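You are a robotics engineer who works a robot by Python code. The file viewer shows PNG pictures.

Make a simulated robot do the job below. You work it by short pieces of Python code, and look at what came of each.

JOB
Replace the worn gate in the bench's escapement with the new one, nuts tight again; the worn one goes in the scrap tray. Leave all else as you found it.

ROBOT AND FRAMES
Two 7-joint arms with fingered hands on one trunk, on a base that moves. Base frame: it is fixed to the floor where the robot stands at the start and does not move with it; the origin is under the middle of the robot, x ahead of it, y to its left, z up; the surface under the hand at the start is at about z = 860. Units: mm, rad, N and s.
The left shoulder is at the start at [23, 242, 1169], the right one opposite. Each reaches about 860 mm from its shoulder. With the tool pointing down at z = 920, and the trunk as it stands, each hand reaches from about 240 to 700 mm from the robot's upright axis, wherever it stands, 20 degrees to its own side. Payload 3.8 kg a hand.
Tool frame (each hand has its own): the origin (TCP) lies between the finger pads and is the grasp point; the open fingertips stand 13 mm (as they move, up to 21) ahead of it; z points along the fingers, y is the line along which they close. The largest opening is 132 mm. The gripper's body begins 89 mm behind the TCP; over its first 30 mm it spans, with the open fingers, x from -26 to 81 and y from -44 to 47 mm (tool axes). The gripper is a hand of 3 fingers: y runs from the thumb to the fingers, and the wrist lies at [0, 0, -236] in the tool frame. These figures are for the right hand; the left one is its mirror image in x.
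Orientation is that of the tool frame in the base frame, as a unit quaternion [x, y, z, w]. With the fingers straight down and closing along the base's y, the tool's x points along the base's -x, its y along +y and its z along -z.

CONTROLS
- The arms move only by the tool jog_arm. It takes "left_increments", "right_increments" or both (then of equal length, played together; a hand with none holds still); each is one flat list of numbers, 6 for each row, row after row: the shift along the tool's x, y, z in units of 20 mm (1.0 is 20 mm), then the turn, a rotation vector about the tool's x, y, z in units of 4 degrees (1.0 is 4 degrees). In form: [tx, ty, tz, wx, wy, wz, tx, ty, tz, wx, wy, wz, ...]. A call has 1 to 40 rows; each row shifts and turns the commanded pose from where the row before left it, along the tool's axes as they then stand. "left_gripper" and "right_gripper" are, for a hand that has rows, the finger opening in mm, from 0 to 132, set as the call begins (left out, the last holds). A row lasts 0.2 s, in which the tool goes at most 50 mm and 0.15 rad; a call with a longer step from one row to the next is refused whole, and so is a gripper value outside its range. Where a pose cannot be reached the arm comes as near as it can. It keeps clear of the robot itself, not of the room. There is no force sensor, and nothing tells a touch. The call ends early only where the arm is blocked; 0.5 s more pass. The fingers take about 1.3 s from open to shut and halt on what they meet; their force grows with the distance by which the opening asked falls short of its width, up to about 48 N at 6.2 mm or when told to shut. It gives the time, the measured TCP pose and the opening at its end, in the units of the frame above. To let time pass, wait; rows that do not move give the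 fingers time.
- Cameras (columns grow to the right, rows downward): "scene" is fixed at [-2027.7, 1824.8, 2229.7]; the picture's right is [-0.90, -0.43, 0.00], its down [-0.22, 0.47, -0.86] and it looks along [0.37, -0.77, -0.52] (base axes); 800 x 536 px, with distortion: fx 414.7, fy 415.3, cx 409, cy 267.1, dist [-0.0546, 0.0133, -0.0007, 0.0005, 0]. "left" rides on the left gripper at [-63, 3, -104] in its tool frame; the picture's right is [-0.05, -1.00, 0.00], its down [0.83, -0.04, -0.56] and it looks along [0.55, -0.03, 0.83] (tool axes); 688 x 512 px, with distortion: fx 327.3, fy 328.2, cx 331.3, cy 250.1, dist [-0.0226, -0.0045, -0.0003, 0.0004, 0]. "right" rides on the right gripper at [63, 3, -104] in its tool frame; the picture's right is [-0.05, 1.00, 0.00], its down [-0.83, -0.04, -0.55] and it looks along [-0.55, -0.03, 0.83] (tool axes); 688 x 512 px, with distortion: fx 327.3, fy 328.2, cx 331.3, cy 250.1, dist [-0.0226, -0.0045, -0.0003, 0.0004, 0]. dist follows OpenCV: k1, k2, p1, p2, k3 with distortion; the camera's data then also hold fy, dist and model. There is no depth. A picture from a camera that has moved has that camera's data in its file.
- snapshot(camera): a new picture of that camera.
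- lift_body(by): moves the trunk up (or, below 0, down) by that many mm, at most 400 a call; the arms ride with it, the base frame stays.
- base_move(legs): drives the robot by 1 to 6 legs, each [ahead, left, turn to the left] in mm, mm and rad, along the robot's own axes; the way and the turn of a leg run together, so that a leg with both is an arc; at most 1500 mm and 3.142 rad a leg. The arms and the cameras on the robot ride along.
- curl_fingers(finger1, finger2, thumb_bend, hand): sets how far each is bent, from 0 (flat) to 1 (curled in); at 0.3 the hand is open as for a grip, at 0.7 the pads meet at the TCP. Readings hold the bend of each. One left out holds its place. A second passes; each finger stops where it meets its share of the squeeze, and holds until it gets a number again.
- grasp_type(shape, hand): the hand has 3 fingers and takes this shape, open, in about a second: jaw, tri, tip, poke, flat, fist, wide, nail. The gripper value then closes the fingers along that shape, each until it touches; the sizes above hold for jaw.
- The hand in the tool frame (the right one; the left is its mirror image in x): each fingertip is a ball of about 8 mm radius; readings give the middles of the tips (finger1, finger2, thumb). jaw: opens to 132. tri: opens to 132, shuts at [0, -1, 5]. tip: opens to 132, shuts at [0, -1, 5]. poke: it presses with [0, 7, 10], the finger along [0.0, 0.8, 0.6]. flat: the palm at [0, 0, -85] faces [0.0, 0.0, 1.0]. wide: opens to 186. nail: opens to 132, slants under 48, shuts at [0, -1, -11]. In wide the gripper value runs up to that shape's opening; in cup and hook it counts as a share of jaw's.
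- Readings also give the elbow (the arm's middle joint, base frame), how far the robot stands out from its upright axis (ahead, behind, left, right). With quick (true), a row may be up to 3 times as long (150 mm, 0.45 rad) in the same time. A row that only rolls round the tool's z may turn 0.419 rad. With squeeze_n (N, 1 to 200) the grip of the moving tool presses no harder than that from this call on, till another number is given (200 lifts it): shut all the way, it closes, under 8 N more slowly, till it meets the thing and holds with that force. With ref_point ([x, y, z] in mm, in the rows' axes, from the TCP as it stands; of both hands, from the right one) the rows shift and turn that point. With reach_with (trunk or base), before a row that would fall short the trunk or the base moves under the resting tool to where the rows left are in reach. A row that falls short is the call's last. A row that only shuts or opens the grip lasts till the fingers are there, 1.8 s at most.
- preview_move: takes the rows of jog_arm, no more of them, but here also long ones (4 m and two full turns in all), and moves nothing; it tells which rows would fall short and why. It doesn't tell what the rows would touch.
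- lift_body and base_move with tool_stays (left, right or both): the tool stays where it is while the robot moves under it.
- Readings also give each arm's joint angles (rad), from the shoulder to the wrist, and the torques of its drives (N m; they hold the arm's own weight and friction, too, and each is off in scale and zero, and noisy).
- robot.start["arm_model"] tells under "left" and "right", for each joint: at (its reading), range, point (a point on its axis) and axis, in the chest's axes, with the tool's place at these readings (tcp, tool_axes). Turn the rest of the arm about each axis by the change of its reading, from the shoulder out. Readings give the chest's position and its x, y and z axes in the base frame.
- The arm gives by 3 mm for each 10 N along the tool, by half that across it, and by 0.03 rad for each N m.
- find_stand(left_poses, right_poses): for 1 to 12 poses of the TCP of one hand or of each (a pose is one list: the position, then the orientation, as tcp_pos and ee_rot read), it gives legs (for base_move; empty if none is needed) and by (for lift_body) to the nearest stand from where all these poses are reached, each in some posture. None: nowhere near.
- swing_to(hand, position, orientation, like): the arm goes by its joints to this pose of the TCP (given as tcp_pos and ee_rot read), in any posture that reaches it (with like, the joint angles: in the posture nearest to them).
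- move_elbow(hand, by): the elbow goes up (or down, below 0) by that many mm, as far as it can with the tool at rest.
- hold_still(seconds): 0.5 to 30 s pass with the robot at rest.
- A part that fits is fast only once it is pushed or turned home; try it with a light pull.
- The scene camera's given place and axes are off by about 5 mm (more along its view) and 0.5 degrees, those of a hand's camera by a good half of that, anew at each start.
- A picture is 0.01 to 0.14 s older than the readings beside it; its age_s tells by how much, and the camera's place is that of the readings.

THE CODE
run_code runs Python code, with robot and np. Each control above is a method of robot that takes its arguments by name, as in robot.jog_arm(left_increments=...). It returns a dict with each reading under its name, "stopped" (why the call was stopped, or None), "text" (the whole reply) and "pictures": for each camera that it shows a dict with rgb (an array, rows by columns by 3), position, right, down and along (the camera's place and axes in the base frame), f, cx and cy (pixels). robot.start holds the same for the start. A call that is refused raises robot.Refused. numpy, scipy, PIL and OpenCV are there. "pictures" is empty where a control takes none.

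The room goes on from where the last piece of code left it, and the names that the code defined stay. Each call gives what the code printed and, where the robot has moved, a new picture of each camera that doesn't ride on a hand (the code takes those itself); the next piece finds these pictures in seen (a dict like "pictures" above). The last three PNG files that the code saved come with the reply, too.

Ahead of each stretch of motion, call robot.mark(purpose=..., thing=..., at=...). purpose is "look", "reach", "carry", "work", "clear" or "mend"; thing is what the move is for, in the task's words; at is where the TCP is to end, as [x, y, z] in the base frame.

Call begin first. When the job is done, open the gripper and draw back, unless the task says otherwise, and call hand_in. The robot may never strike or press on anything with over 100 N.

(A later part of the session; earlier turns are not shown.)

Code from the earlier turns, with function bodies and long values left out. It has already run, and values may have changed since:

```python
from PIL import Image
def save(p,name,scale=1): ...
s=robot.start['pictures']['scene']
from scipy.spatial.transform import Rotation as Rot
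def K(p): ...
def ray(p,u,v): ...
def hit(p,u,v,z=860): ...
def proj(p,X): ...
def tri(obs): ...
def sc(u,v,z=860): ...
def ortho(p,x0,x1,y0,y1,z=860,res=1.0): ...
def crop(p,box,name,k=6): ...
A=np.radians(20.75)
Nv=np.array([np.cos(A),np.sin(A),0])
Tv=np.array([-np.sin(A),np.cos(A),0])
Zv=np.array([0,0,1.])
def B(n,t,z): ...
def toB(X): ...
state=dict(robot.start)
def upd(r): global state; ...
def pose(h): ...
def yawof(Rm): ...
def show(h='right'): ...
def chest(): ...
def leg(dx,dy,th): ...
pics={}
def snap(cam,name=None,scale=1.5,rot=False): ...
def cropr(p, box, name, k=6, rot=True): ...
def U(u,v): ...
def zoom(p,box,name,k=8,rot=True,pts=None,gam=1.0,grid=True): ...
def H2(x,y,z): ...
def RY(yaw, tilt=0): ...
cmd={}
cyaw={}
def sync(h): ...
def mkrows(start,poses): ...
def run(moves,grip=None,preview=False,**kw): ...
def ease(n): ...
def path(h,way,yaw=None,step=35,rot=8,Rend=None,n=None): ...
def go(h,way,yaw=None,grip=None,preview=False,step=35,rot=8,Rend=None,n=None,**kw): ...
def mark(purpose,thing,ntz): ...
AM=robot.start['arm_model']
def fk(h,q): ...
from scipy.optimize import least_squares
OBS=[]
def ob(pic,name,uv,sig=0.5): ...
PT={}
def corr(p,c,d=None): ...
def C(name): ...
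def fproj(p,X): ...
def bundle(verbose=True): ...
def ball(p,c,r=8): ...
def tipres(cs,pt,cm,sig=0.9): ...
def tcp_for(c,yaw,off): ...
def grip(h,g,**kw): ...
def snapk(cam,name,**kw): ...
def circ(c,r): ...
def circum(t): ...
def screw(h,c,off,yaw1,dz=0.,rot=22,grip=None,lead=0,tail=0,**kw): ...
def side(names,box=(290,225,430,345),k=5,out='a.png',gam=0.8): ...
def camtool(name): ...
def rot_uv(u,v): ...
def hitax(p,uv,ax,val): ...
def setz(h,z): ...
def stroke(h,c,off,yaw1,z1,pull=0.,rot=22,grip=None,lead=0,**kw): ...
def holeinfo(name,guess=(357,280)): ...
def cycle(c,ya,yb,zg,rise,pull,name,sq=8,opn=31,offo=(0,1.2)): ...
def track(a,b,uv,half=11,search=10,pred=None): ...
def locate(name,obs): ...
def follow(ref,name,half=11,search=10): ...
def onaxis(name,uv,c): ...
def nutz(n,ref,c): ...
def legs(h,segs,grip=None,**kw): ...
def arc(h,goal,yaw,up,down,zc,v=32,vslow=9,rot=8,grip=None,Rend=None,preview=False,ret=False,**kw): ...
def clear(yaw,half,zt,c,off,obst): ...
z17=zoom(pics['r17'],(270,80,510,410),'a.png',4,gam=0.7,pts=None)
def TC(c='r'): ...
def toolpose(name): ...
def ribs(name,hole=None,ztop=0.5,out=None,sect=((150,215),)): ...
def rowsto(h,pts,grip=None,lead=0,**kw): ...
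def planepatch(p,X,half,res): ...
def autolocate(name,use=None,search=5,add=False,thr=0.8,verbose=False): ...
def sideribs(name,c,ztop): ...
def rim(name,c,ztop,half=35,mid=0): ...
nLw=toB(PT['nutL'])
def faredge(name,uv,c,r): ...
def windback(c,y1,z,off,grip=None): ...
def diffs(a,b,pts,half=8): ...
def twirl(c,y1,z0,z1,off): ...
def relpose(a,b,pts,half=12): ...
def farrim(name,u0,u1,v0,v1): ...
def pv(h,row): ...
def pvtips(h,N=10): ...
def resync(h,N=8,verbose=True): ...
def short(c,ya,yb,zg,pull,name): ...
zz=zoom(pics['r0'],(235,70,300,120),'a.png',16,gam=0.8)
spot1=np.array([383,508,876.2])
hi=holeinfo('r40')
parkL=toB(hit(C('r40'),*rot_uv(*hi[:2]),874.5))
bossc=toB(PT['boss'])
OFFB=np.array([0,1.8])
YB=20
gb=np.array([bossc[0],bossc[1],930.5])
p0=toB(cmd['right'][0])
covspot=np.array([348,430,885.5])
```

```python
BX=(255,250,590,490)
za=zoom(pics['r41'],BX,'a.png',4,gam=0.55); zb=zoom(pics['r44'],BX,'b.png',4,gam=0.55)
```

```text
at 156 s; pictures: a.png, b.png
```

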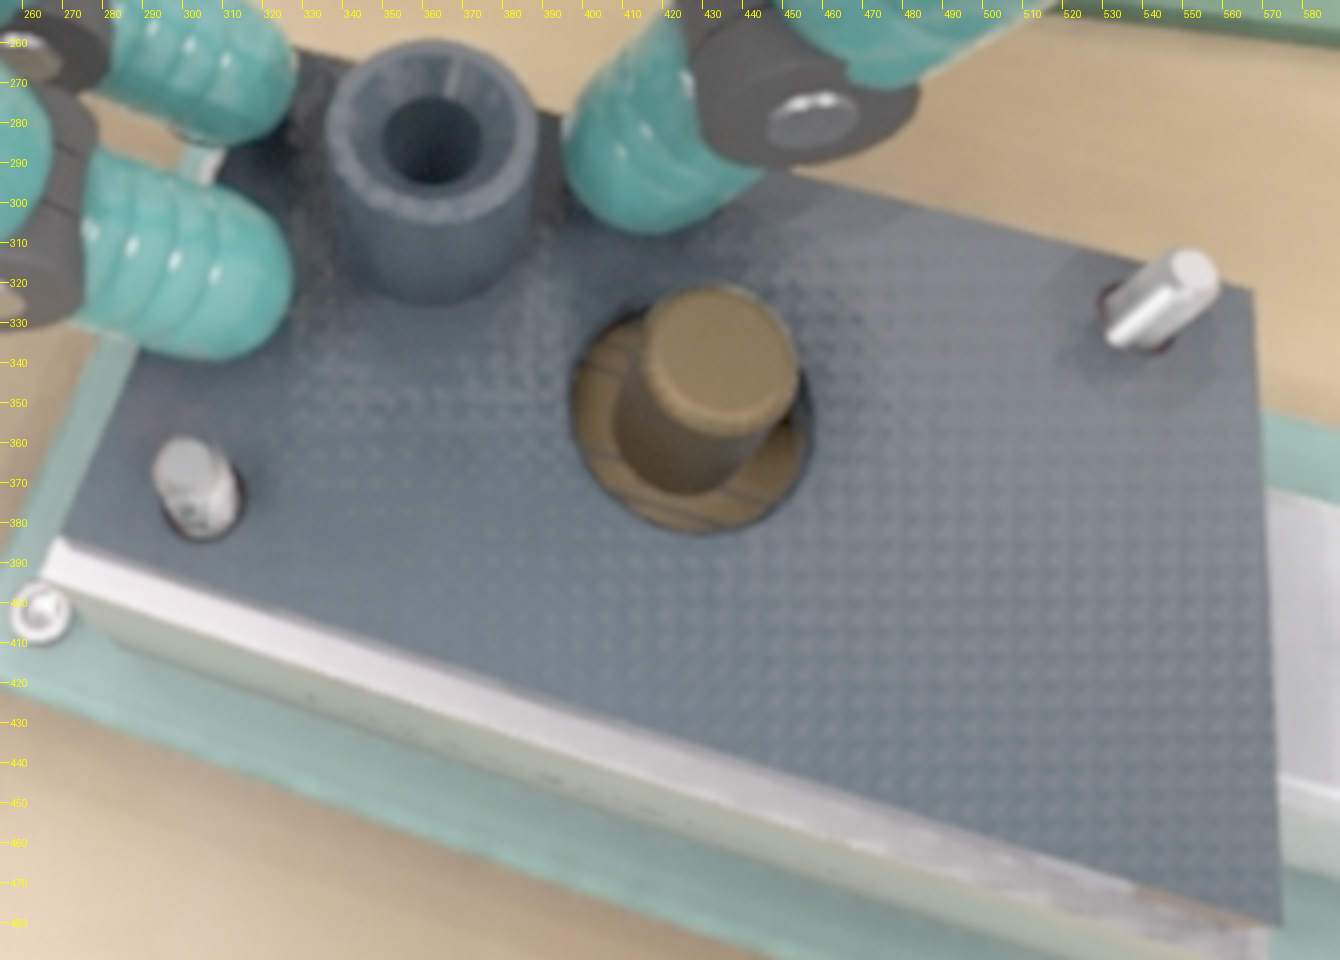

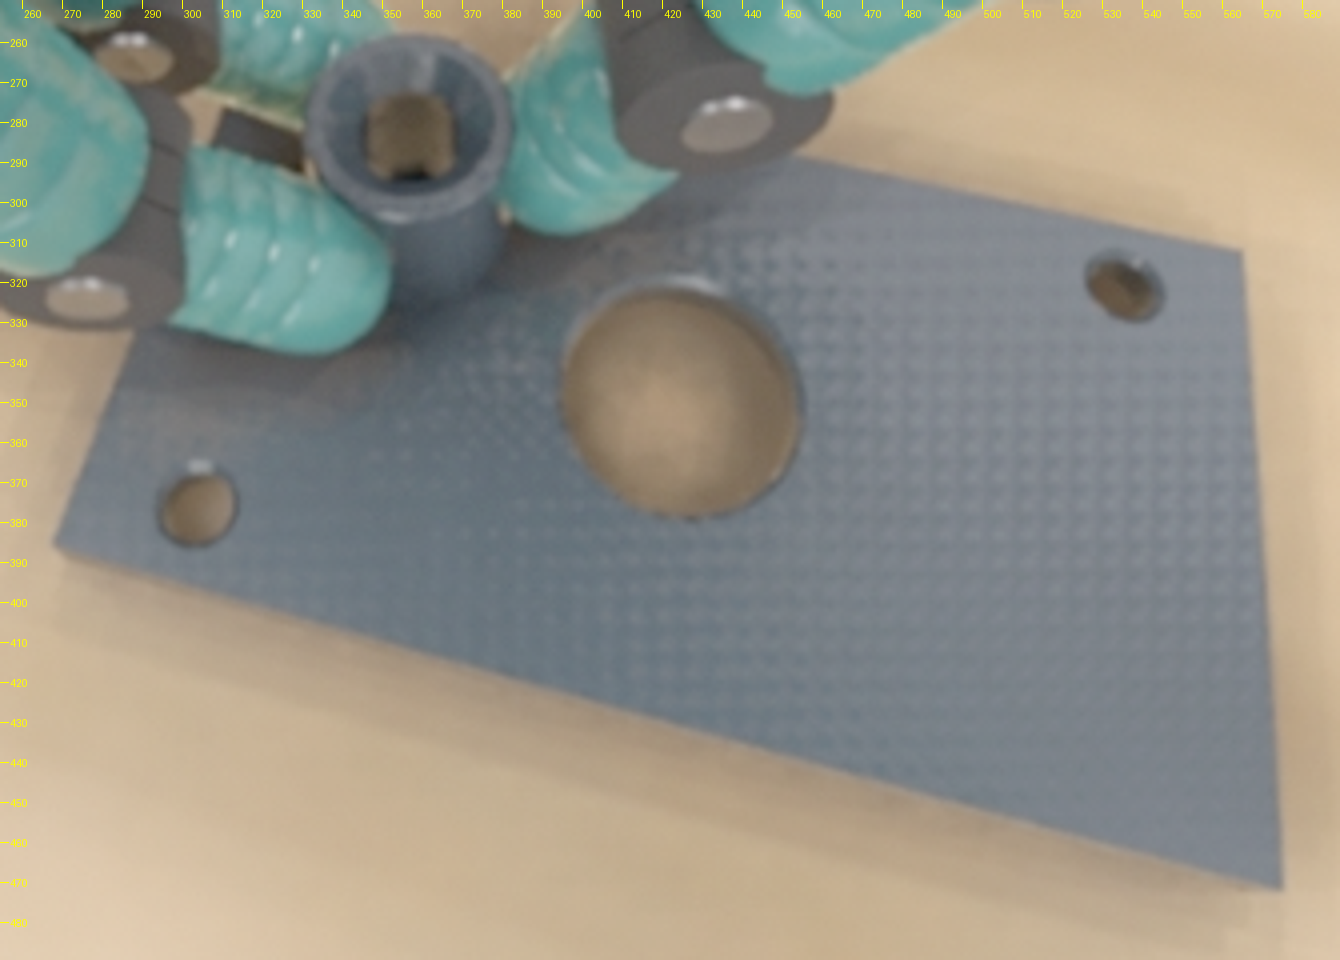

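```python
for n,q in dict(boss=(433,131),post=(721,359),covFR=(1283,925),scrFL=(41,612),studL=(184,462),studR=(1194,272)).items(): ob('r41',n,za(*q),.6)
ob('r41','blue',U(942,622),.7); ob('r41','scrBR',U(973,578),.7); ob('r41','gBot',U(934,396),1.)
ob('r17','studR',z17(583,256),.6); ob('r15','studR',(687-(143/4+10-.5),511-(103/4+50-.5)),1.)
ob('r38','nutLax',(0,0)); OBS.pop()
bundle(False); c41=C('r41')
print({n:toB(PT[n]) for n in('studR','boss','post','covFR','nutL','nutR')}, onaxis('r41',za(184,462),nLw),toB(toolpose('r41')[0]))
ZC=toB(PT['covFR'])[2]
COV={n:toB(hit(c41,*za(*q),ZC)) for n,q in dict(FL=(63,535),FR=(1283,925),BR=(1254,290),hL=(203,500),hR=(1139,317),hP=(692,417)).items()}; COV['boss']=toB(PT['boss'])
print(COV)
def fitpose(cam,model,obs,x0=None,prior=None):
    """rigid fit of a model (ntz) seen in cam; returns fn model-ntz -> ntz, params (shift, rotvec deg) about the model's first point"""
    names=list(obs); Mo=np.array([model[n] for n in names]); uv=np.array([obs[n] for n in names]); piv=Mo[0]
    def T(x,P): return Rot.from_rotvec(np.radians(x[3:])).apply(np.array(P)-piv)+piv+x[:3]
    def f(x):
        W=T(x,Mo); r=((fproj(cam,W[:,:1]*Nv+W[:,1:2]*Tv+W[:,2:]*Zv)-uv)/.4).ravel()
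        return r if prior is None else np.r_[r,prior(x)]
    sol=least_squares(f,np.zeros(6) if x0 is None else x0); sd=np.sqrt(np.diag(np.linalg.inv(sol.jac.T@sol.jac)))
    print('fit',sol.x,'+-',sd,'maxres %.2f'%(np.abs(sol.fun[:2*len(names)]).max()*.4)); return (lambda P:T(sol.x,P)),sol.x
o44={n:zb(*q) for n,q in dict(boss=(411,126),FL=(51,544),FR=(1284,889),BR=(1243,251),hL=(198,504),hR=(1125,286),hP=(682,397)).items()}
Tf,x=fitpose(C('r44'),COV,o44,x0=np.r_[-46,-281,-46,0,0,0])
print({n:Tf(COV[n]) for n in COV})
```

```text
{'studR': array([406.49, 638.41, 923.97]), 'boss': array([395.42, 710.84, 931.86]), 'post': array([383.67, 680.6 , 926.8 ]), 'covFR': array([355.31, 626.61, 912.67]), 'nutL': array([361.41, 722.59, 928.41]), 'nutR': array([406.14, 638.83, 928.69])} [361.34 722.55 926.63] [396.65 711.4  931.14]
{'FL': array([354.84, 734.16, 912.67]), 'FR': array([355.47, 626.5 , 912.67]), 'BR': array([413.01, 626.87, 912.67]), 'hL': array([361.67, 722.92, 912.67]), 'hR': array([406.45, 638.45, 912.67]), 'hP': array([383.  , 680.41, 912.67]), 'boss': array([395.42, 710.84, 931.86])}
fit [ -47.41 -280.41  -43.85   -0.21   -1.44    1.95] +- [0.18 0.14 0.39 0.31 0.32 0.09] maxres 1.08
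{'FL': array([307.16, 452.29, 867.72]), 'FR': array([311.44, 344.72, 868.18]), 'BR': array([368.92, 347.05, 869.62]), 'hL': array([314.37, 441.3 , 867.94]), 'hR': array([361.97, 358.4 , 869.41]), 'hP': array([337.12, 399.54, 868.65]), 'boss': array([348.02, 430.43, 888.01])}
at 156 s; pictures: none, as the robot has not moved
```

```python
p0=toB(cmd['right'][0]); rowsto('right',[(p0+[0,0,-2.2],YB),(p0+[0,0,-3.8],YB)])
mark('clear','cover',p0+[0,0,-3.8])
grip('right',25); snapk('right','r45'); resync('right')
postc=toB(PT['post']); OFFG=np.array([0,2.6])
mark('reach','worn gate',(postc[0],postc[1],926))
arc('right',tcp_for((postc[0],postc[1],972),0,OFFG),0,up=26,down=4,zc=990,vslow=11)
snapk('right','r46'); autolocate('r46',use=['blue','blue2','scrBR','scrFL','scrFR','scrBL','post','gH1','gW','palH1'],thr=.7)
```

```text
r ntz [349.02 428.97 881.7 ] yaw 20.0 err [ 0.3   0.42 -0.33] [ 0.    0.11 -0.04] w 8.9 j7 -0.792 tq [6.79, 4.32, 3.09, -0.19, -0.08, 0.08, -0.06] t 156.9
r ntz [348.64 428.26 881.6 ] yaw 20.0 err [-0.08 -0.29 -0.43] [-0.11  0.12 -0.04] w 23.5 j7 -0.789 tq [7.25, 4.4, 3.41, -0.12, -0.02, 0.01, 0.0] t 158.4
resync right [ 0.14  0.32 -1.53]
rows 14
r ntz [385.16 677.91 974.7 ] yaw 0.1 err [ 1.49 -0.09  2.7 ] [-0.16  0.38  0.12] w 24.2 j7 -0.141 tq [10.04, 5.31, 3.89, -1.57, -0.07, 0.07, 0.03] t 161.8
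r46 located by ['blue', 'blue2', 'scrBR', 'scrFL', 'scrFR', 'gH1', 'gW', 'palH1'] res 0.6 TCP [384.71 676.91 975.28] yaw 0.33
at 162 s; pictures: scene, r45.png, r46.png
```

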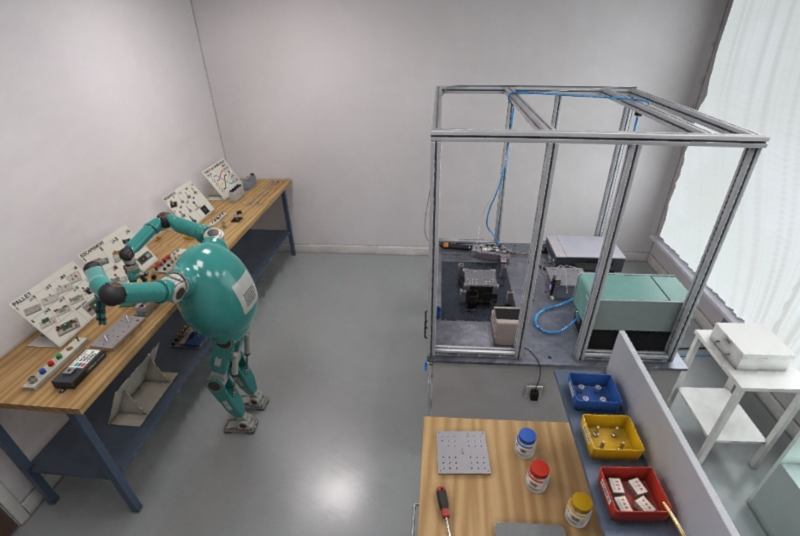

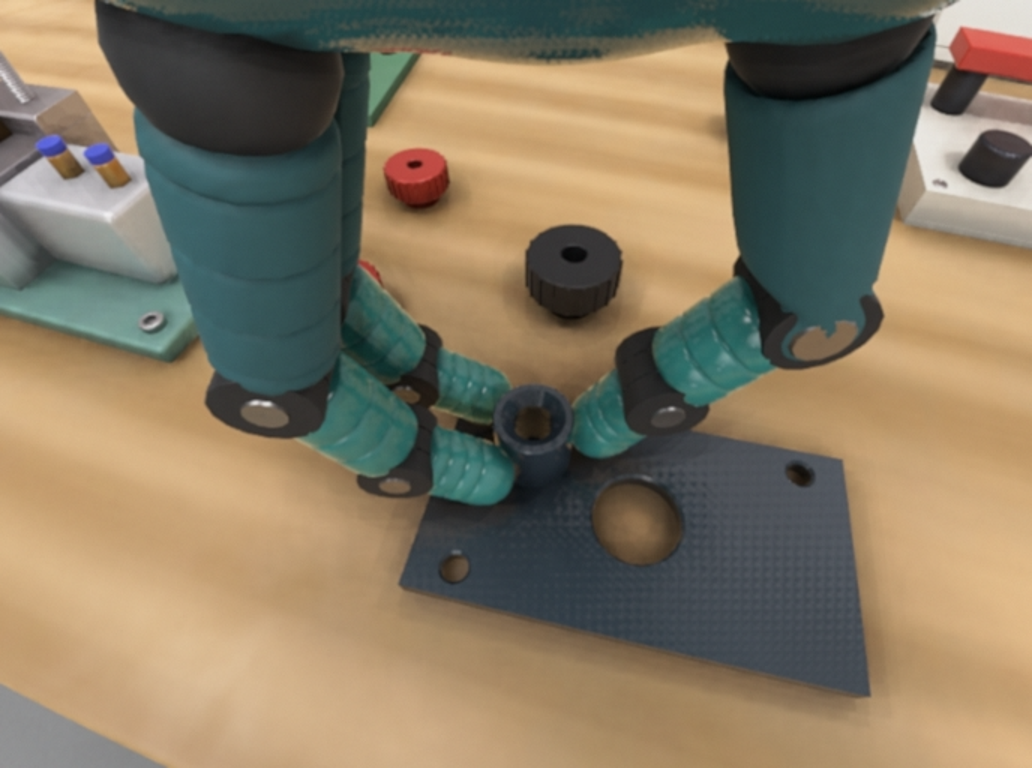

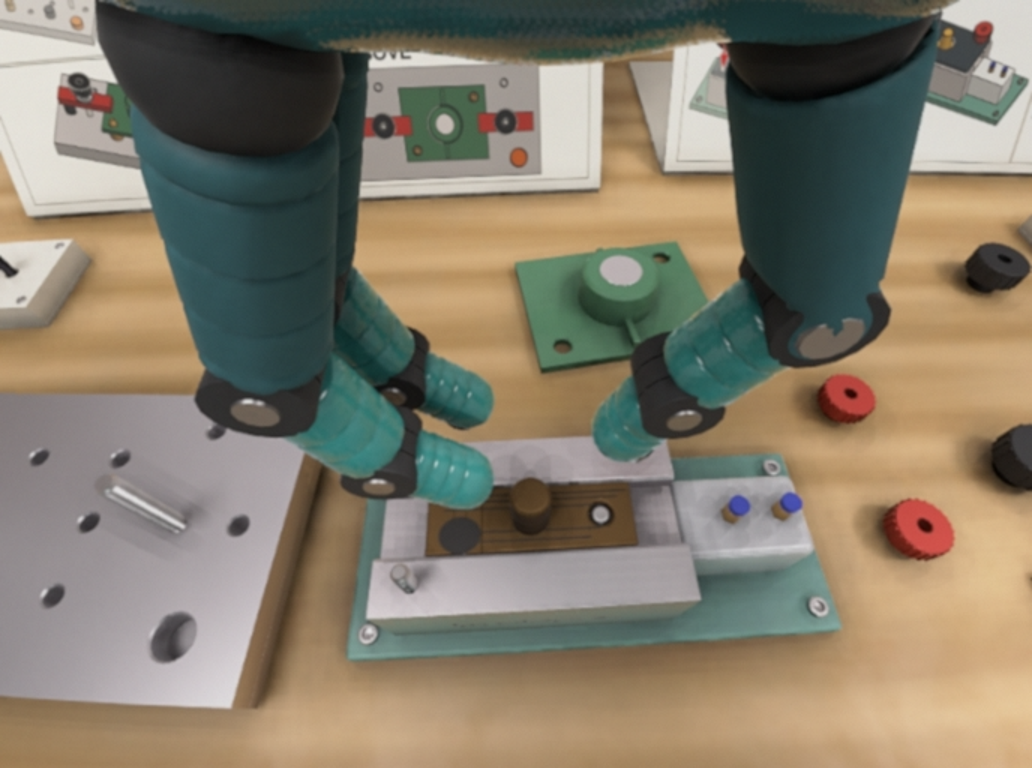

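```python
resync('right')
z46=zoom(pics['r46'],(235,285,475,425),'a.png',6,gam=0.6)
cB=lambda p:{**p,'position':toB(p['position']),'right':toB(p['right']),'down':toB(p['down']),'along':toB(p['along'])}
Image.fromarray((255*(ortho(cB(C('r46')),345,420,615,745,z=905,res=0.1)/255.)**.6).astype(np.uint8)).save('b.png')
```

```text
resync right [-0.69 -0.54  2.07]
at 162 s; pictures: scene, a.png, b.png
```

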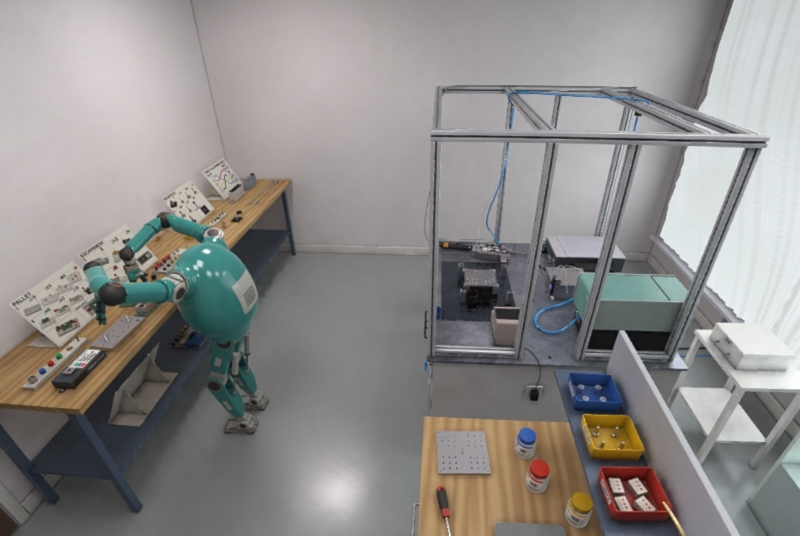

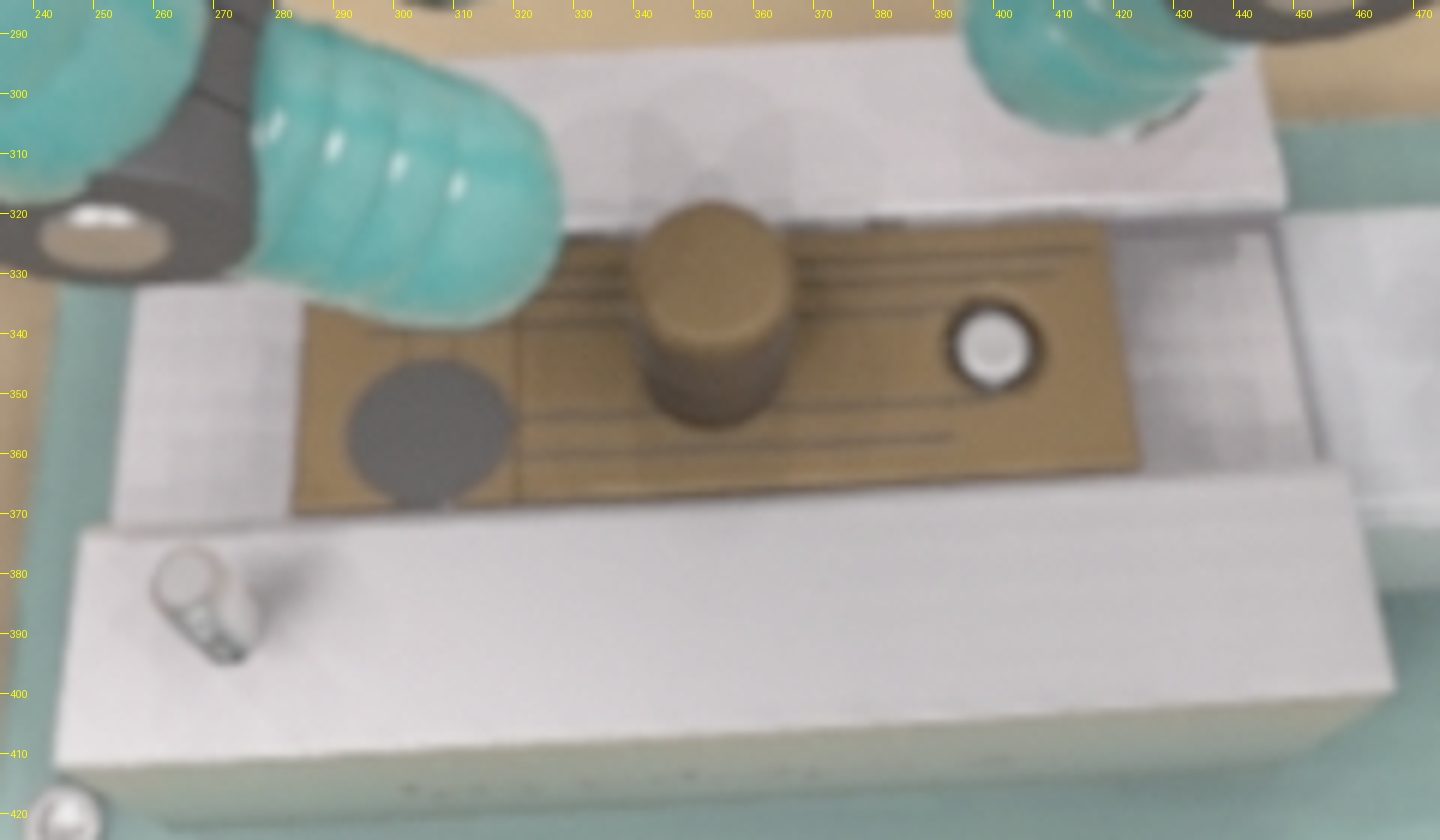

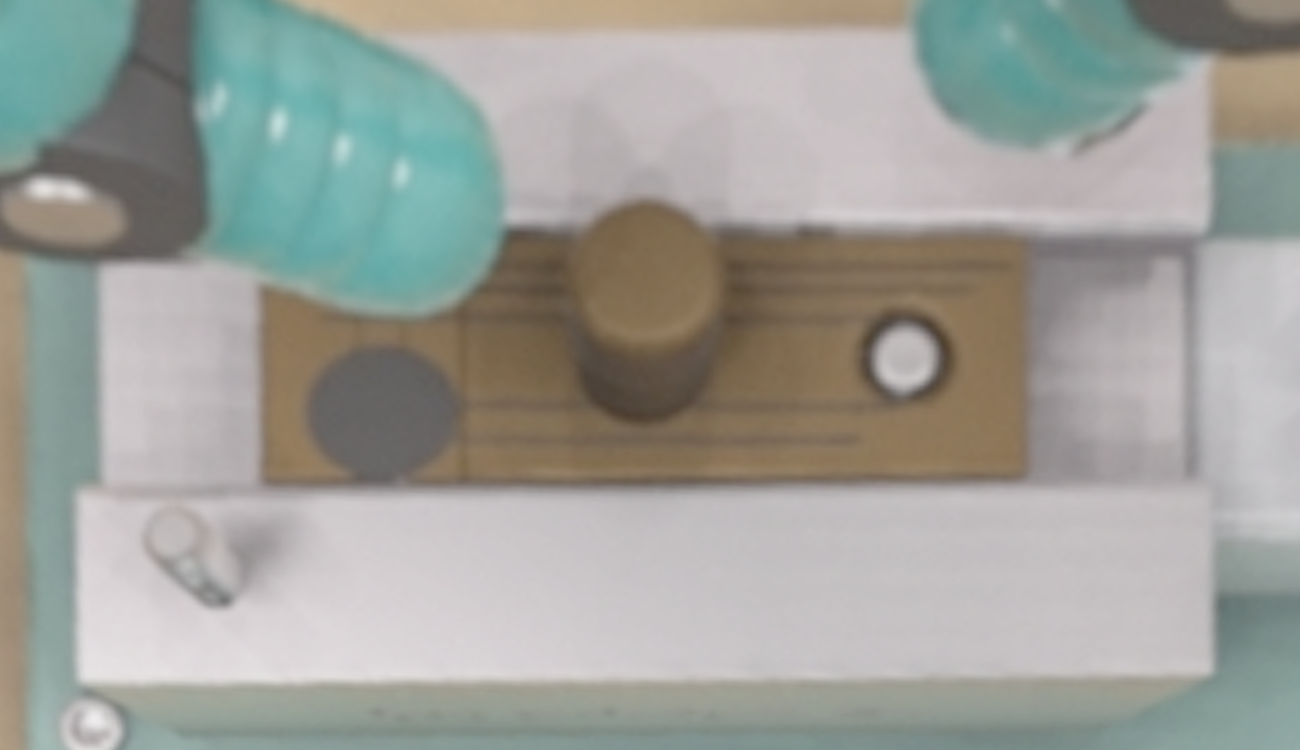

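```python
gp=np.array([postc[0]-0.5,postc[1],925.0])
mark('reach','worn gate',gp)
go('right',[tcp_for(gp,0,OFFG)],yaw=0,step=14)
snapk('right','r47'); autolocate('r47',use=['blue','blue2','scrBR','scrFL','scrFR','scrBL','gH1','gW','palH1'],thr=.7)
grip('right',0,squeeze_n=7); snapk('right','r48'); print(state['right_fingertips'],circum(state['right_fingertips']))
side(['r47','r48'],box=(240,230,480,380),k=3,gam=0.6)
```

```text
r ntz [382.6  679.63 925.7 ] yaw 0.2 err [-0.56  1.63  0.7 ] [-0.32  0.17  0.23] w 24.2 j7 -0.11 tq [10.17, 4.86, 3.86, -1.33, -0.05, 0.02, 0.05] t 163.3
r47 located by ['blue', 'blue2', 'scrFL', 'scrFR', 'gH1', 'gW'] res 0.6 TCP [383.7  678.14 925.78] yaw 0.39
r ntz [382.57 679.54 925.8 ] yaw 0.2 err [-0.6   1.54  0.8 ] [-0.32  0.17  0.23] w 2.5 j7 -0.11 tq [10.33, 5.12, 3.98, -0.99, -0.04, 0.1, 0.02] t 164.6
[[12.0, 9.3, 4.9], [-12.6, 9.5, 5.4], [-0.2, -11.8, 5.0]] (array([-0.36,  2.37]), np.float64(14.168762465461322))
at 165 s; pictures: scene, r48.png, t.png, a.png
```

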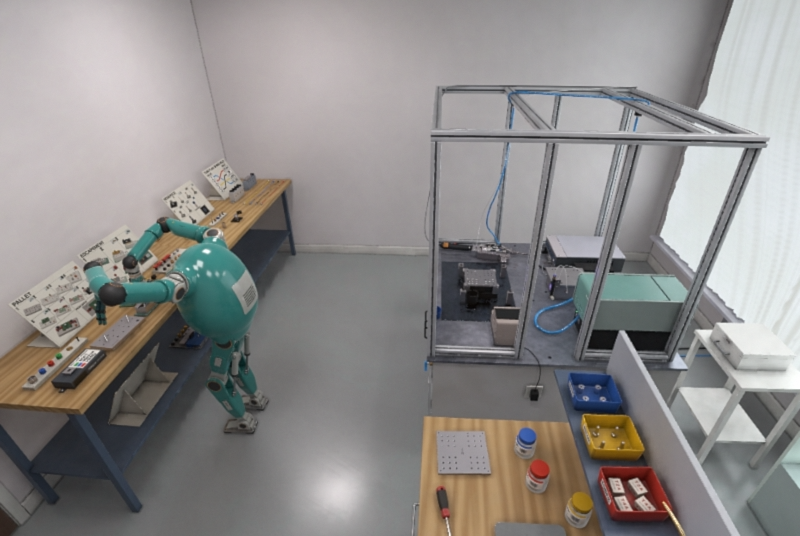

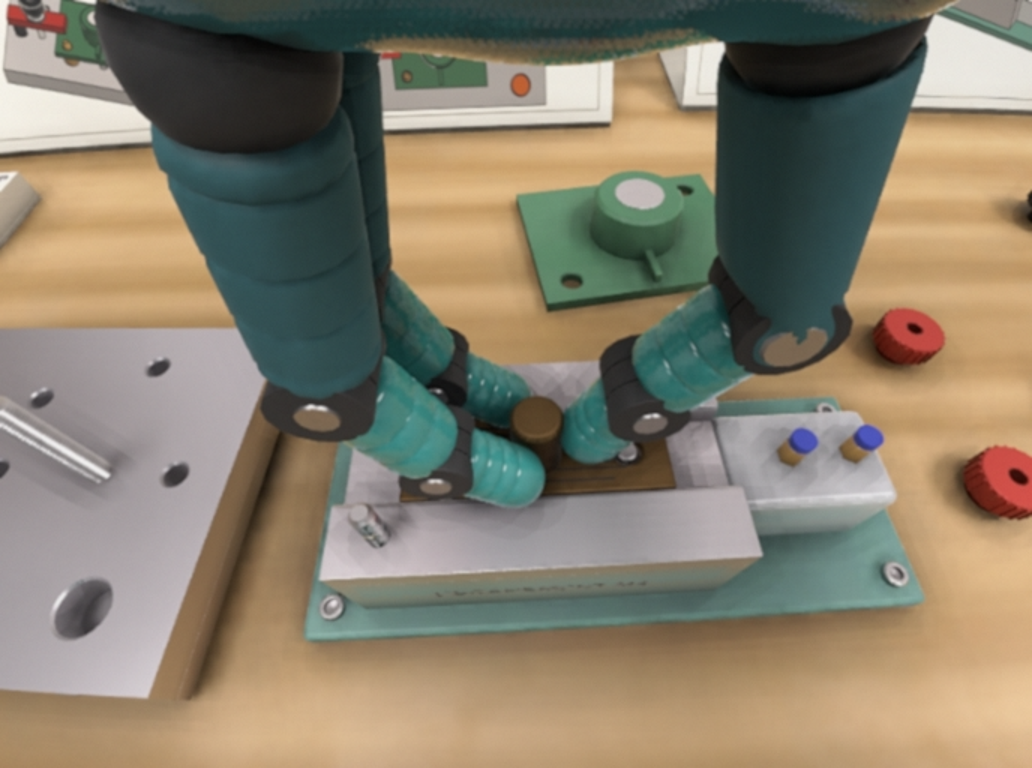

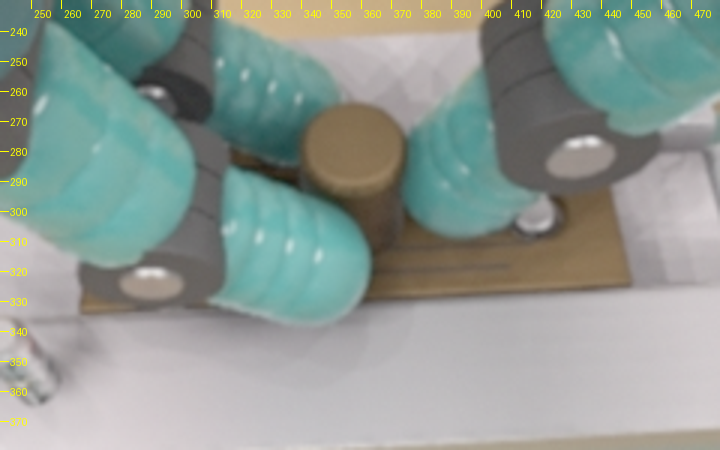

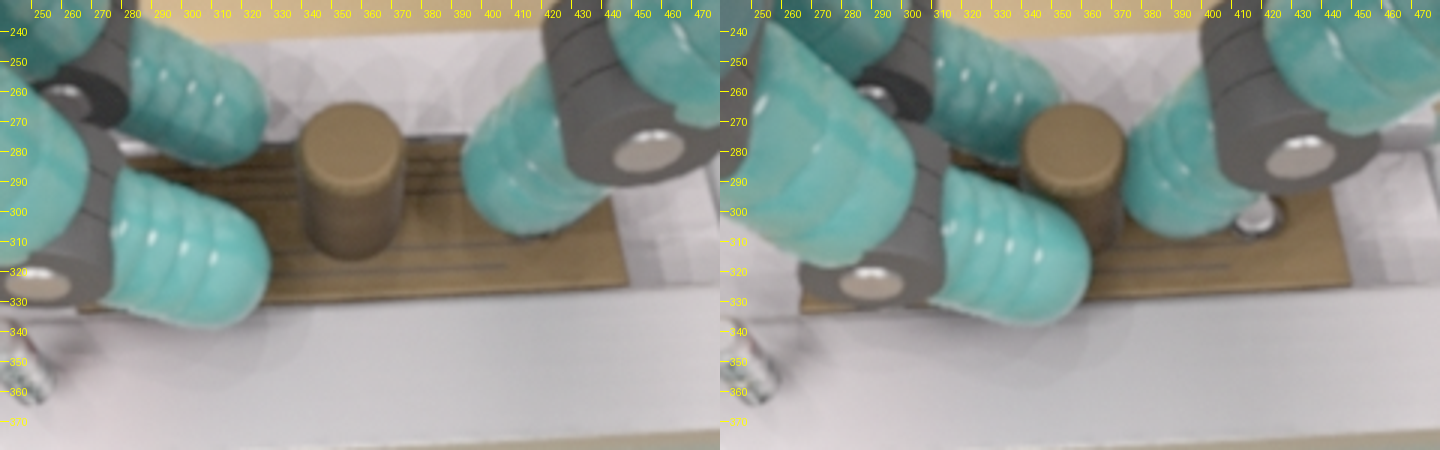

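```python
p0=toB(cmd['right'][0]); mark('carry','worn gate',(614,-240,920))
rowsto('right',[(p0+[0,0,dz],0) for dz in(2,5,9,15,26,45,70,95,112,120)])
snapk('right','r49'); print(state['right_fingertips']); autolocate('r49',use=['blue','blue2','scrBR','scrFL','scrFR','scrBL','gH1','gW','palH1'],thr=.7)
z49=zoom(pics['r49'],(250,240,480,420),'a.png',6,gam=0.6)
z0=zoom(pics['r0'],(290,90,450,230),'b.png',7,gam=0.8)
```

```text
r ntz [ 382.79  677.85 1044.3 ] yaw 0.2 err [-0.38 -0.15 -0.7 ] [-0.32  0.17  0.23] w 2.0 j7 -0.178 tq [10.22, 4.88, 3.97, -2.77, 0.04, -0.08, 0.02] t 167.0
[[12.6, 7.3, 5.5], [-11.6, 10.2, 4.4], [0.8, -10.0, 4.1]]
r49 located by ['blue', 'blue2', 'scrFL', 'scrFR', 'palH1'] res 0.4 TCP [ 383.6   678.94 1045.44] yaw 0.28
at 167 s; pictures: scene, r49.png, a.png, b.png
```

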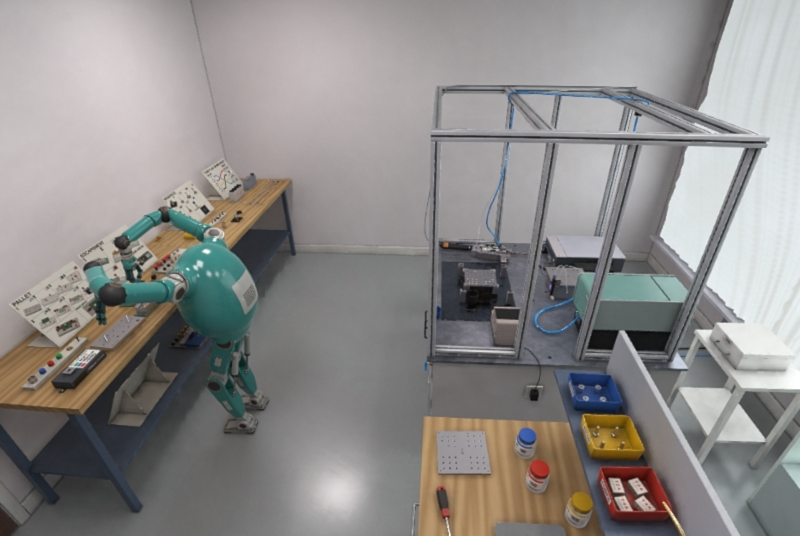

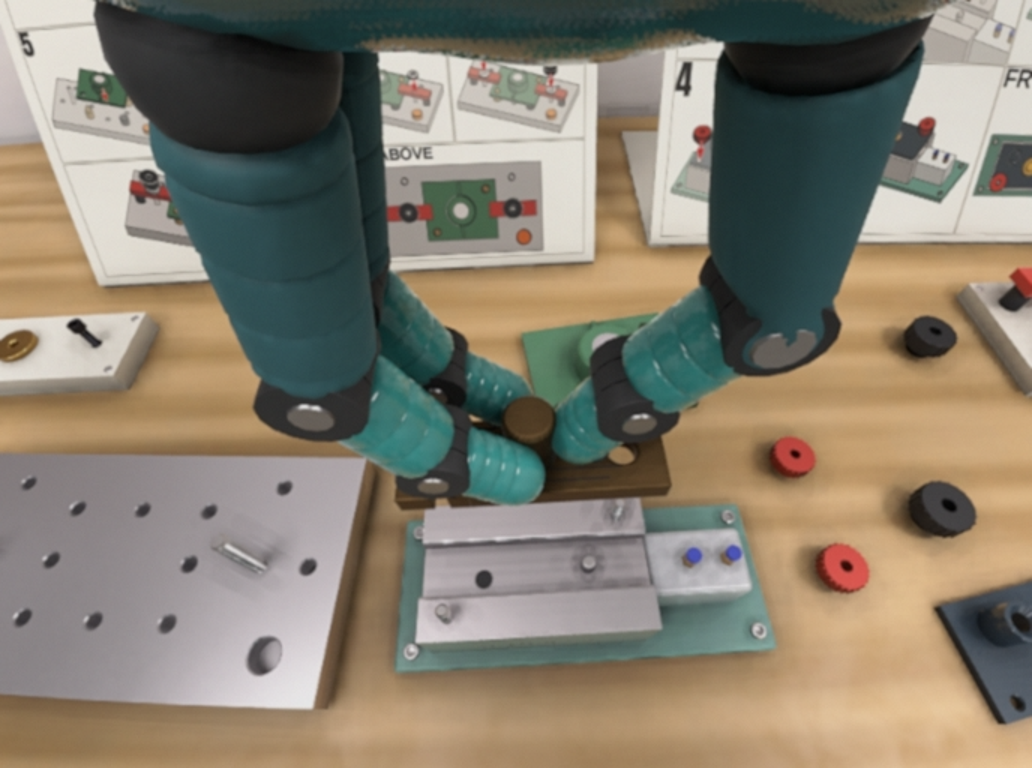

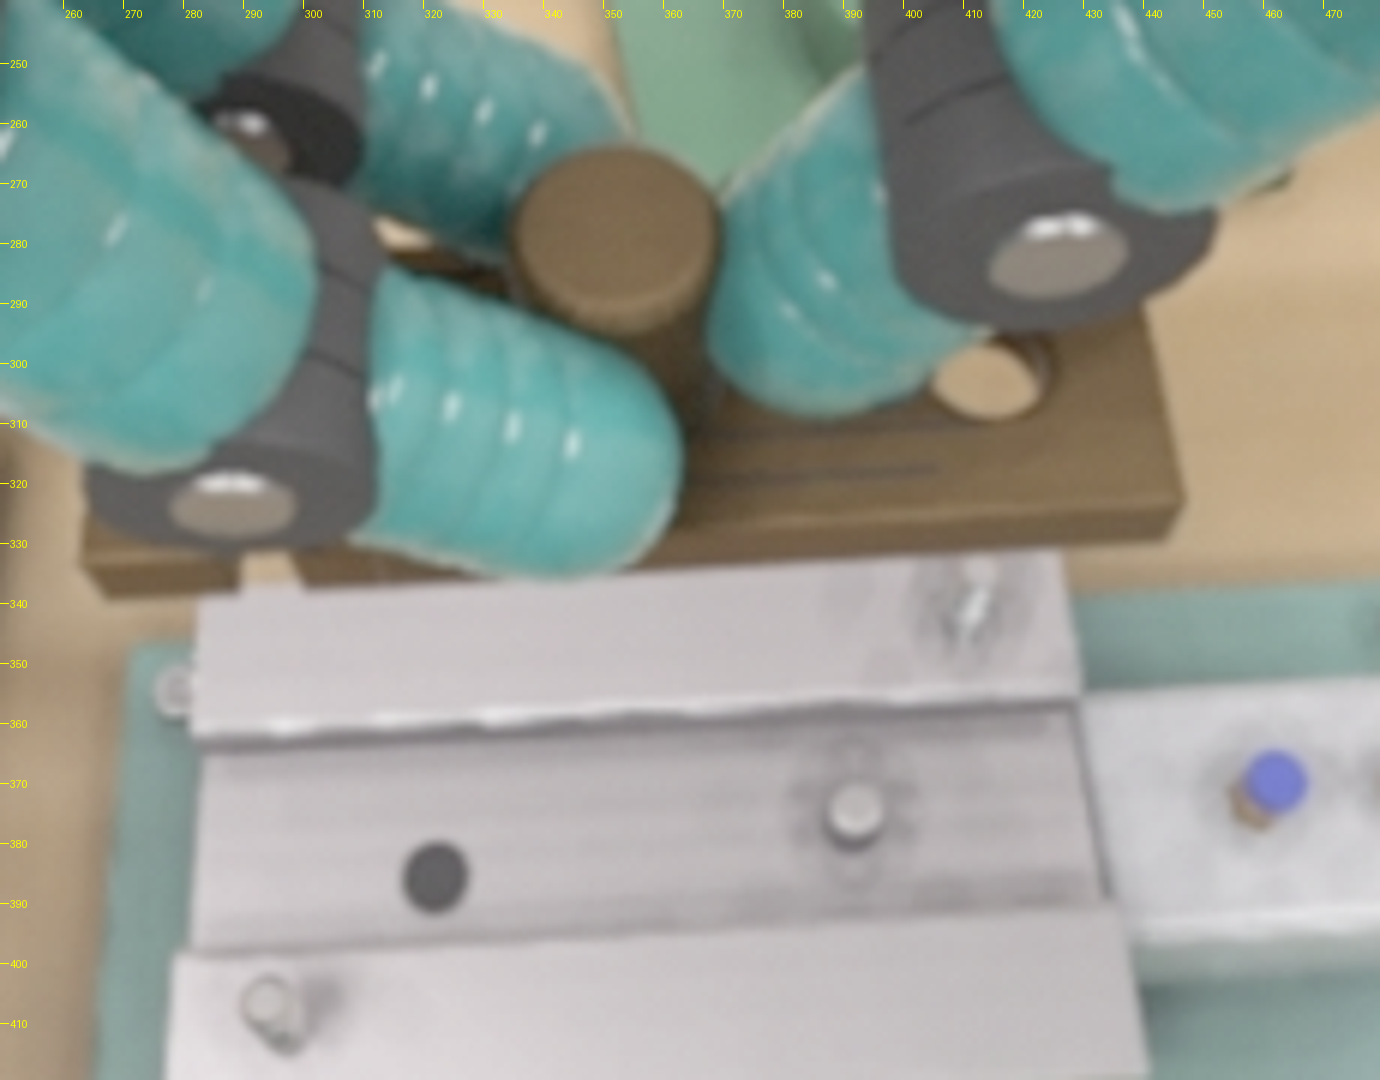

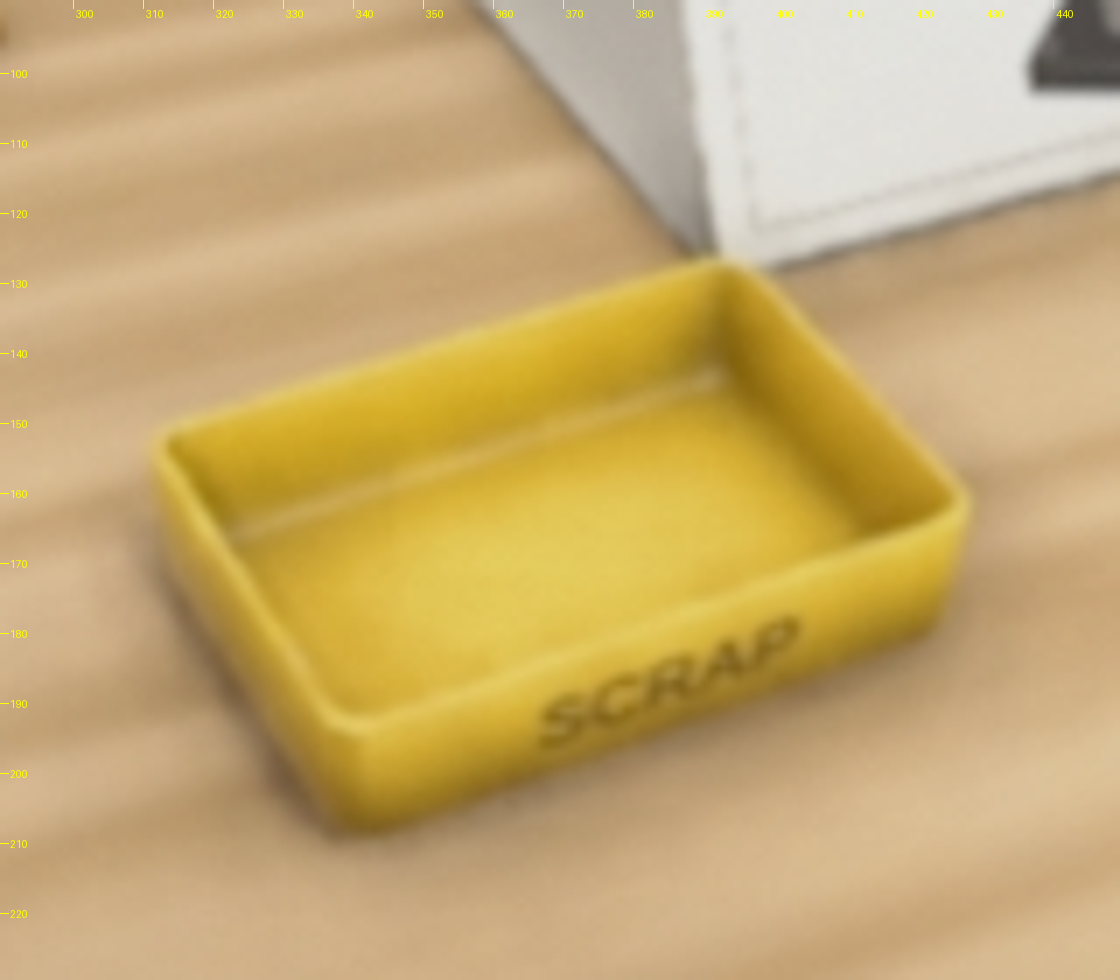

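```python
c0=C('r0')
bFL=toB(hit(c0,*z0(355,835),860)); bFR=toB(hit(c0,*z0(930,630),860)); print(bFL,bFR)
for z in(888,893,898): print(z,[toB(hit(c0,*z0(*q),z))[:2] for q in((155,437),(730,252),(972,505),(345,735))])
print('board foot',toB(hit(c0,*z0(715,280),860)),toB(hit(c0,*z0(1119,170),860)),'stand',toB(hit(c0,514/1.5,657/1.5,860)),'back edge',toB(hit(c0,600/1.5,642/1.5,860)))
for n,q in dict(a=(130,495),b=(225,615),c=(885,385),d=(790,262),hole=(270,480)).items(): print(n,toB(hit(c0,*zz(*q),866)))
def ik(h,q0,pos,Rm,base,it=200):
    """base=(n,t,heading deg); returns joints and miss"""
    Rb=Rot.from_euler('z',A+np.radians(base[2])); Rc=Rb*Rot.from_matrix(np.array(robot.start['chest axes']).T); oc=B(base[0],base[1],0)+Rb.apply([-5.4,0.3,1172.3])
    pt=Rc.inv().apply(pos-oc); Rt=Rc.inv()*Rm*Rot.from_matrix(np.array(AM[h]['tool_axes']).T).inv(); rg=np.array(AM[h]['range'])
    def f(q):
        p,Rq=fk(h,q); return np.r_[p-pt,200*(Rq*Rt.inv()).as_rotvec(),1.0*(q-q0)]
    s_=least_squares(f,np.clip(q0,rg[:,0]+.02,rg[:,1]-.02),bounds=(rg[:,0]+.01,rg[:,1]-.01)); return s_.x,np.linalg.norm(s_.fun[:6])
print(state['robot x, y, heading'],toB(state['chest position']),state['right_joint angles'],state['stands out'])
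for base in((20,-90,70),(30,-90,70),(20,-90,80)):
    q=np.array(state['right_joint angles']); print(base)
    for P,y in(((450,0,1045),40),((595,-228,1000),0),((595,-228,900),0),((720,-190,990),-45),((846,-155,940),-90),((846,-155,884),-90)):
        q,e=ik('right',q,B(*P),RY(y),base); print('  ',P,y,q,round(e,1))
for uv in((259,236),): print(toB(hit(s,*uv,1020)))
```

```text
[ 564.45 -174.39  860.  ] [ 568.69 -294.94  860.  ]
888 [array([ 647.73, -169.38]), array([ 655.24, -294.1 ]), array([ 569.22, -298.8 ]), array([ 561.49, -172.69])]
893 [array([ 641.4 , -167.76]), array([ 648.78, -290.21]), array([ 564.32, -294.83]), array([ 556.73, -171.01])]
898 [array([ 635.07, -166.14]), array([ 642.31, -286.33]), array([ 559.42, -290.87]), array([ 551.97, -169.33])]
board foot [ 683.66 -308.08  860.  ] [ 683.56 -412.25  860.  ] stand [ 871.4  -307.87  860.  ] back edge [ 881.23 -201.72  860.  ]
a [ 847.66 -116.42  866.  ]
b [ 821.75 -120.34  866.  ]
c [ 834.88 -193.66  866.  ]
d [ 862.82 -191.62  866.  ]
hole [ 844.27 -130.3   866.  ]
[-266.1, 633.8, 0.354] [ -31.39  684.31 1173.5 ] [2.073, 0.724, -1.506, 1.738, 1.948, -1.426, -0.178] [451.0, 280.0, 600.0, 351.0]
(20, -90, 70)
   (450, 0, 1045) 40 [ 1.99  2.18 -1.57  2.49  1.94 -1.58 -0.34] 0.0
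   (595, -228, 1000) 0 [ 0.89  2.56 -1.57  1.94  2.28 -1.07 -1.  ] 43.2
   (595, -228, 900) 0 [ 0.86  2.52 -1.81  2.14  2.11 -0.58 -0.92] 0.0
   (720, -190, 990) -45 [ 0.8   2.39 -1.48  1.63  2.38 -1.02 -0.33] 0.0
   (846, -155, 940) -90 [ 0.86  1.88 -1.46  0.85  2.36 -1.25  0.28] 0.0
   (846, -155, 884) -90 [ 0.78  1.8  -1.5   0.82  2.45 -1.14  0.25] 0.0
(30, -90, 70)
   (450, 0, 1045) 40 [ 2.73  2.24 -2.21  2.5   1.85 -1.79 -0.24] 0.2
   (595, -228, 1000) 0 [ 0.91  2.56 -1.57  1.97  2.24 -1.09 -0.95] 48.2
   (595, -228, 900) 0 [ 0.89  2.54 -1.83  2.17  2.05 -0.58 -0.87] 0.0
   (720, -190, 990) -45 [ 0.84  2.42 -1.5   1.68  2.35 -1.01 -0.3 ] 0.0
   (846, -155, 940) -90 [ 0.87  1.93 -1.48  0.94  2.36 -1.22  0.32] 0.0
   (846, -155, 884) -90 [ 0.79  1.84 -1.53  0.92  2.44 -1.1   0.28] 0.0
(20, -90, 80)
   (450, 0, 1045) 40 [ 1.36  2.56 -1.16  2.5   2.12 -1.36 -0.6 ] 11.7
   (595, -228, 1000) 0 [ 0.45  2.56 -1.81  1.84  2.85 -0.88 -1.59] 58.9
   (595, -228, 900) 0 [ 0.57  2.54 -2.    2.12  2.84 -0.37 -1.65] 0.0
   (720, -190, 990) -45 [ 0.53  2.5  -1.73  1.63  2.85 -0.86 -0.75] 0.0
   (846, -155, 940) -90 [ 0.78  2.02 -1.9   0.88  2.85 -1.14  0.04] 0.0
   (846, -155, 884) -90 [ 1.4   1.96 -2.56  0.91  2.85 -0.99  0.03] 6.2
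[ -88.01  115.77 1020.  ]
at 167 s; pictures: none, as the robot has not moved
```

```python
def basenow():
    c_,ax=chest(); hd=np.arctan2(ax[0][1],ax[0][0]) if False else np.arctan2(-ax[1][0],ax[1][1]); o=c_-Rot.from_euler('z',hd).apply([-5.4,0.3,0]); return np.r_[toB(o)[:2],np.degrees(hd-A)]
b0=basenow(); print(b0)
def remap(base,P,yaw):
    d=Rot.from_euler('z',b0[2]-base[2],degrees=True); q=d.apply([P[0]-base[0],P[1]-base[1],0]); return (b0[0]+q[0],b0[1]+q[1],P[2]),yaw+b0[2]-base[2]
def trial(base,way):
    ps=[]; c0_,y0=cmd['right'],cyaw['right']
    for P,y in way:
        q,yy=remap(base,P,y); ps.append((B(*q),RY(yy)))
    rows=mkrows(cmd['right'],ps); t=robot.preview_move(right_increments=[float(x) for x in rows.ravel()])['text']; print(base,t.split('\n')[0][:260])
way=[((430,-60,1020),35),((604,-233,950),0),((604,-233,895),0),((604,-233,950),0),((760,-170,960),-55),((845,-155,930),-79),((845,-155,884),-79)]
for base in((25,-100,65),(25,-160,65),(25,-220,65),(25,-160,75),(25,-220,75),(40,-160,55),(40,-100,55)):
    w=list(way); w[0]=((base[0]+430*np.cos(np.radians(base[2]-35)),base[1]+430*np.sin(np.radians(base[2]-35)),1010),35); trial(base,w)
```

```text
[-25.99 683.99  -0.25]
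(25, -100, 65) every row is in reach
(25, -160, 65) every row is in reach
(25, -220, 65) every row is in reach
(25, -160, 75) right hand would fall short: row 2, 3, 4, 5 (row 2: joint 2 at its end (1 is at the shoulder); short by 117.0 mm and 0.175 rad; another posture of the arm reaches the last pose; with reach_with the robot looks for a place from which the rows are in reach)
(25, -220, 75) every row is in reach
(40, -160, 55) every row is in reach
(40, -100, 55) every row is in reach
at 167 s; pictures: scene
```

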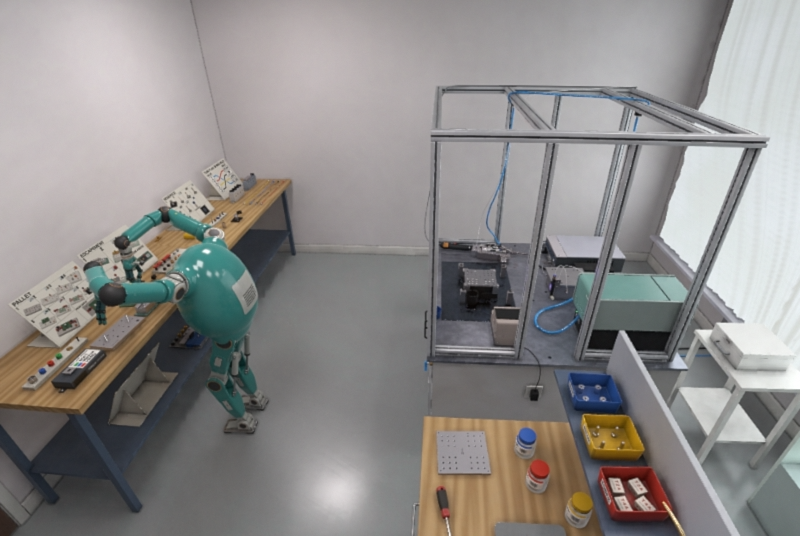

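```python
def inrobot(base,fw,lf,z): 
    a=np.radians(base[2]); return (base[0]+fw*np.cos(a)-lf*np.sin(a),base[1]+fw*np.sin(a)+lf*np.cos(a),z)
for base in((35,-130,60),(35,-170,60),(30,-200,62)):
    w=[(inrobot(base,370,-250,1020),35),((604,-233,950),0),((604,-233,895),0),((604,-233,950),0),((760,-170,960),-55),((858,-155,930),-79),((858,-155,884),-79),((845,-155,930),-79),
       (inrobot(base,400,-350,1000),20),(inrobot(base,410,-30,1000),base[2]+90),(inrobot(base,410,-30,925),base[2]+90),(inrobot(base,385,15,925),base[2]+90)]
    trial(base,w)
```

```text
(35, -130, 60) every row is in reach
(35, -170, 60) every row is in reach
(30, -200, 62) every row is in reach
at 167 s; pictures: scene
```

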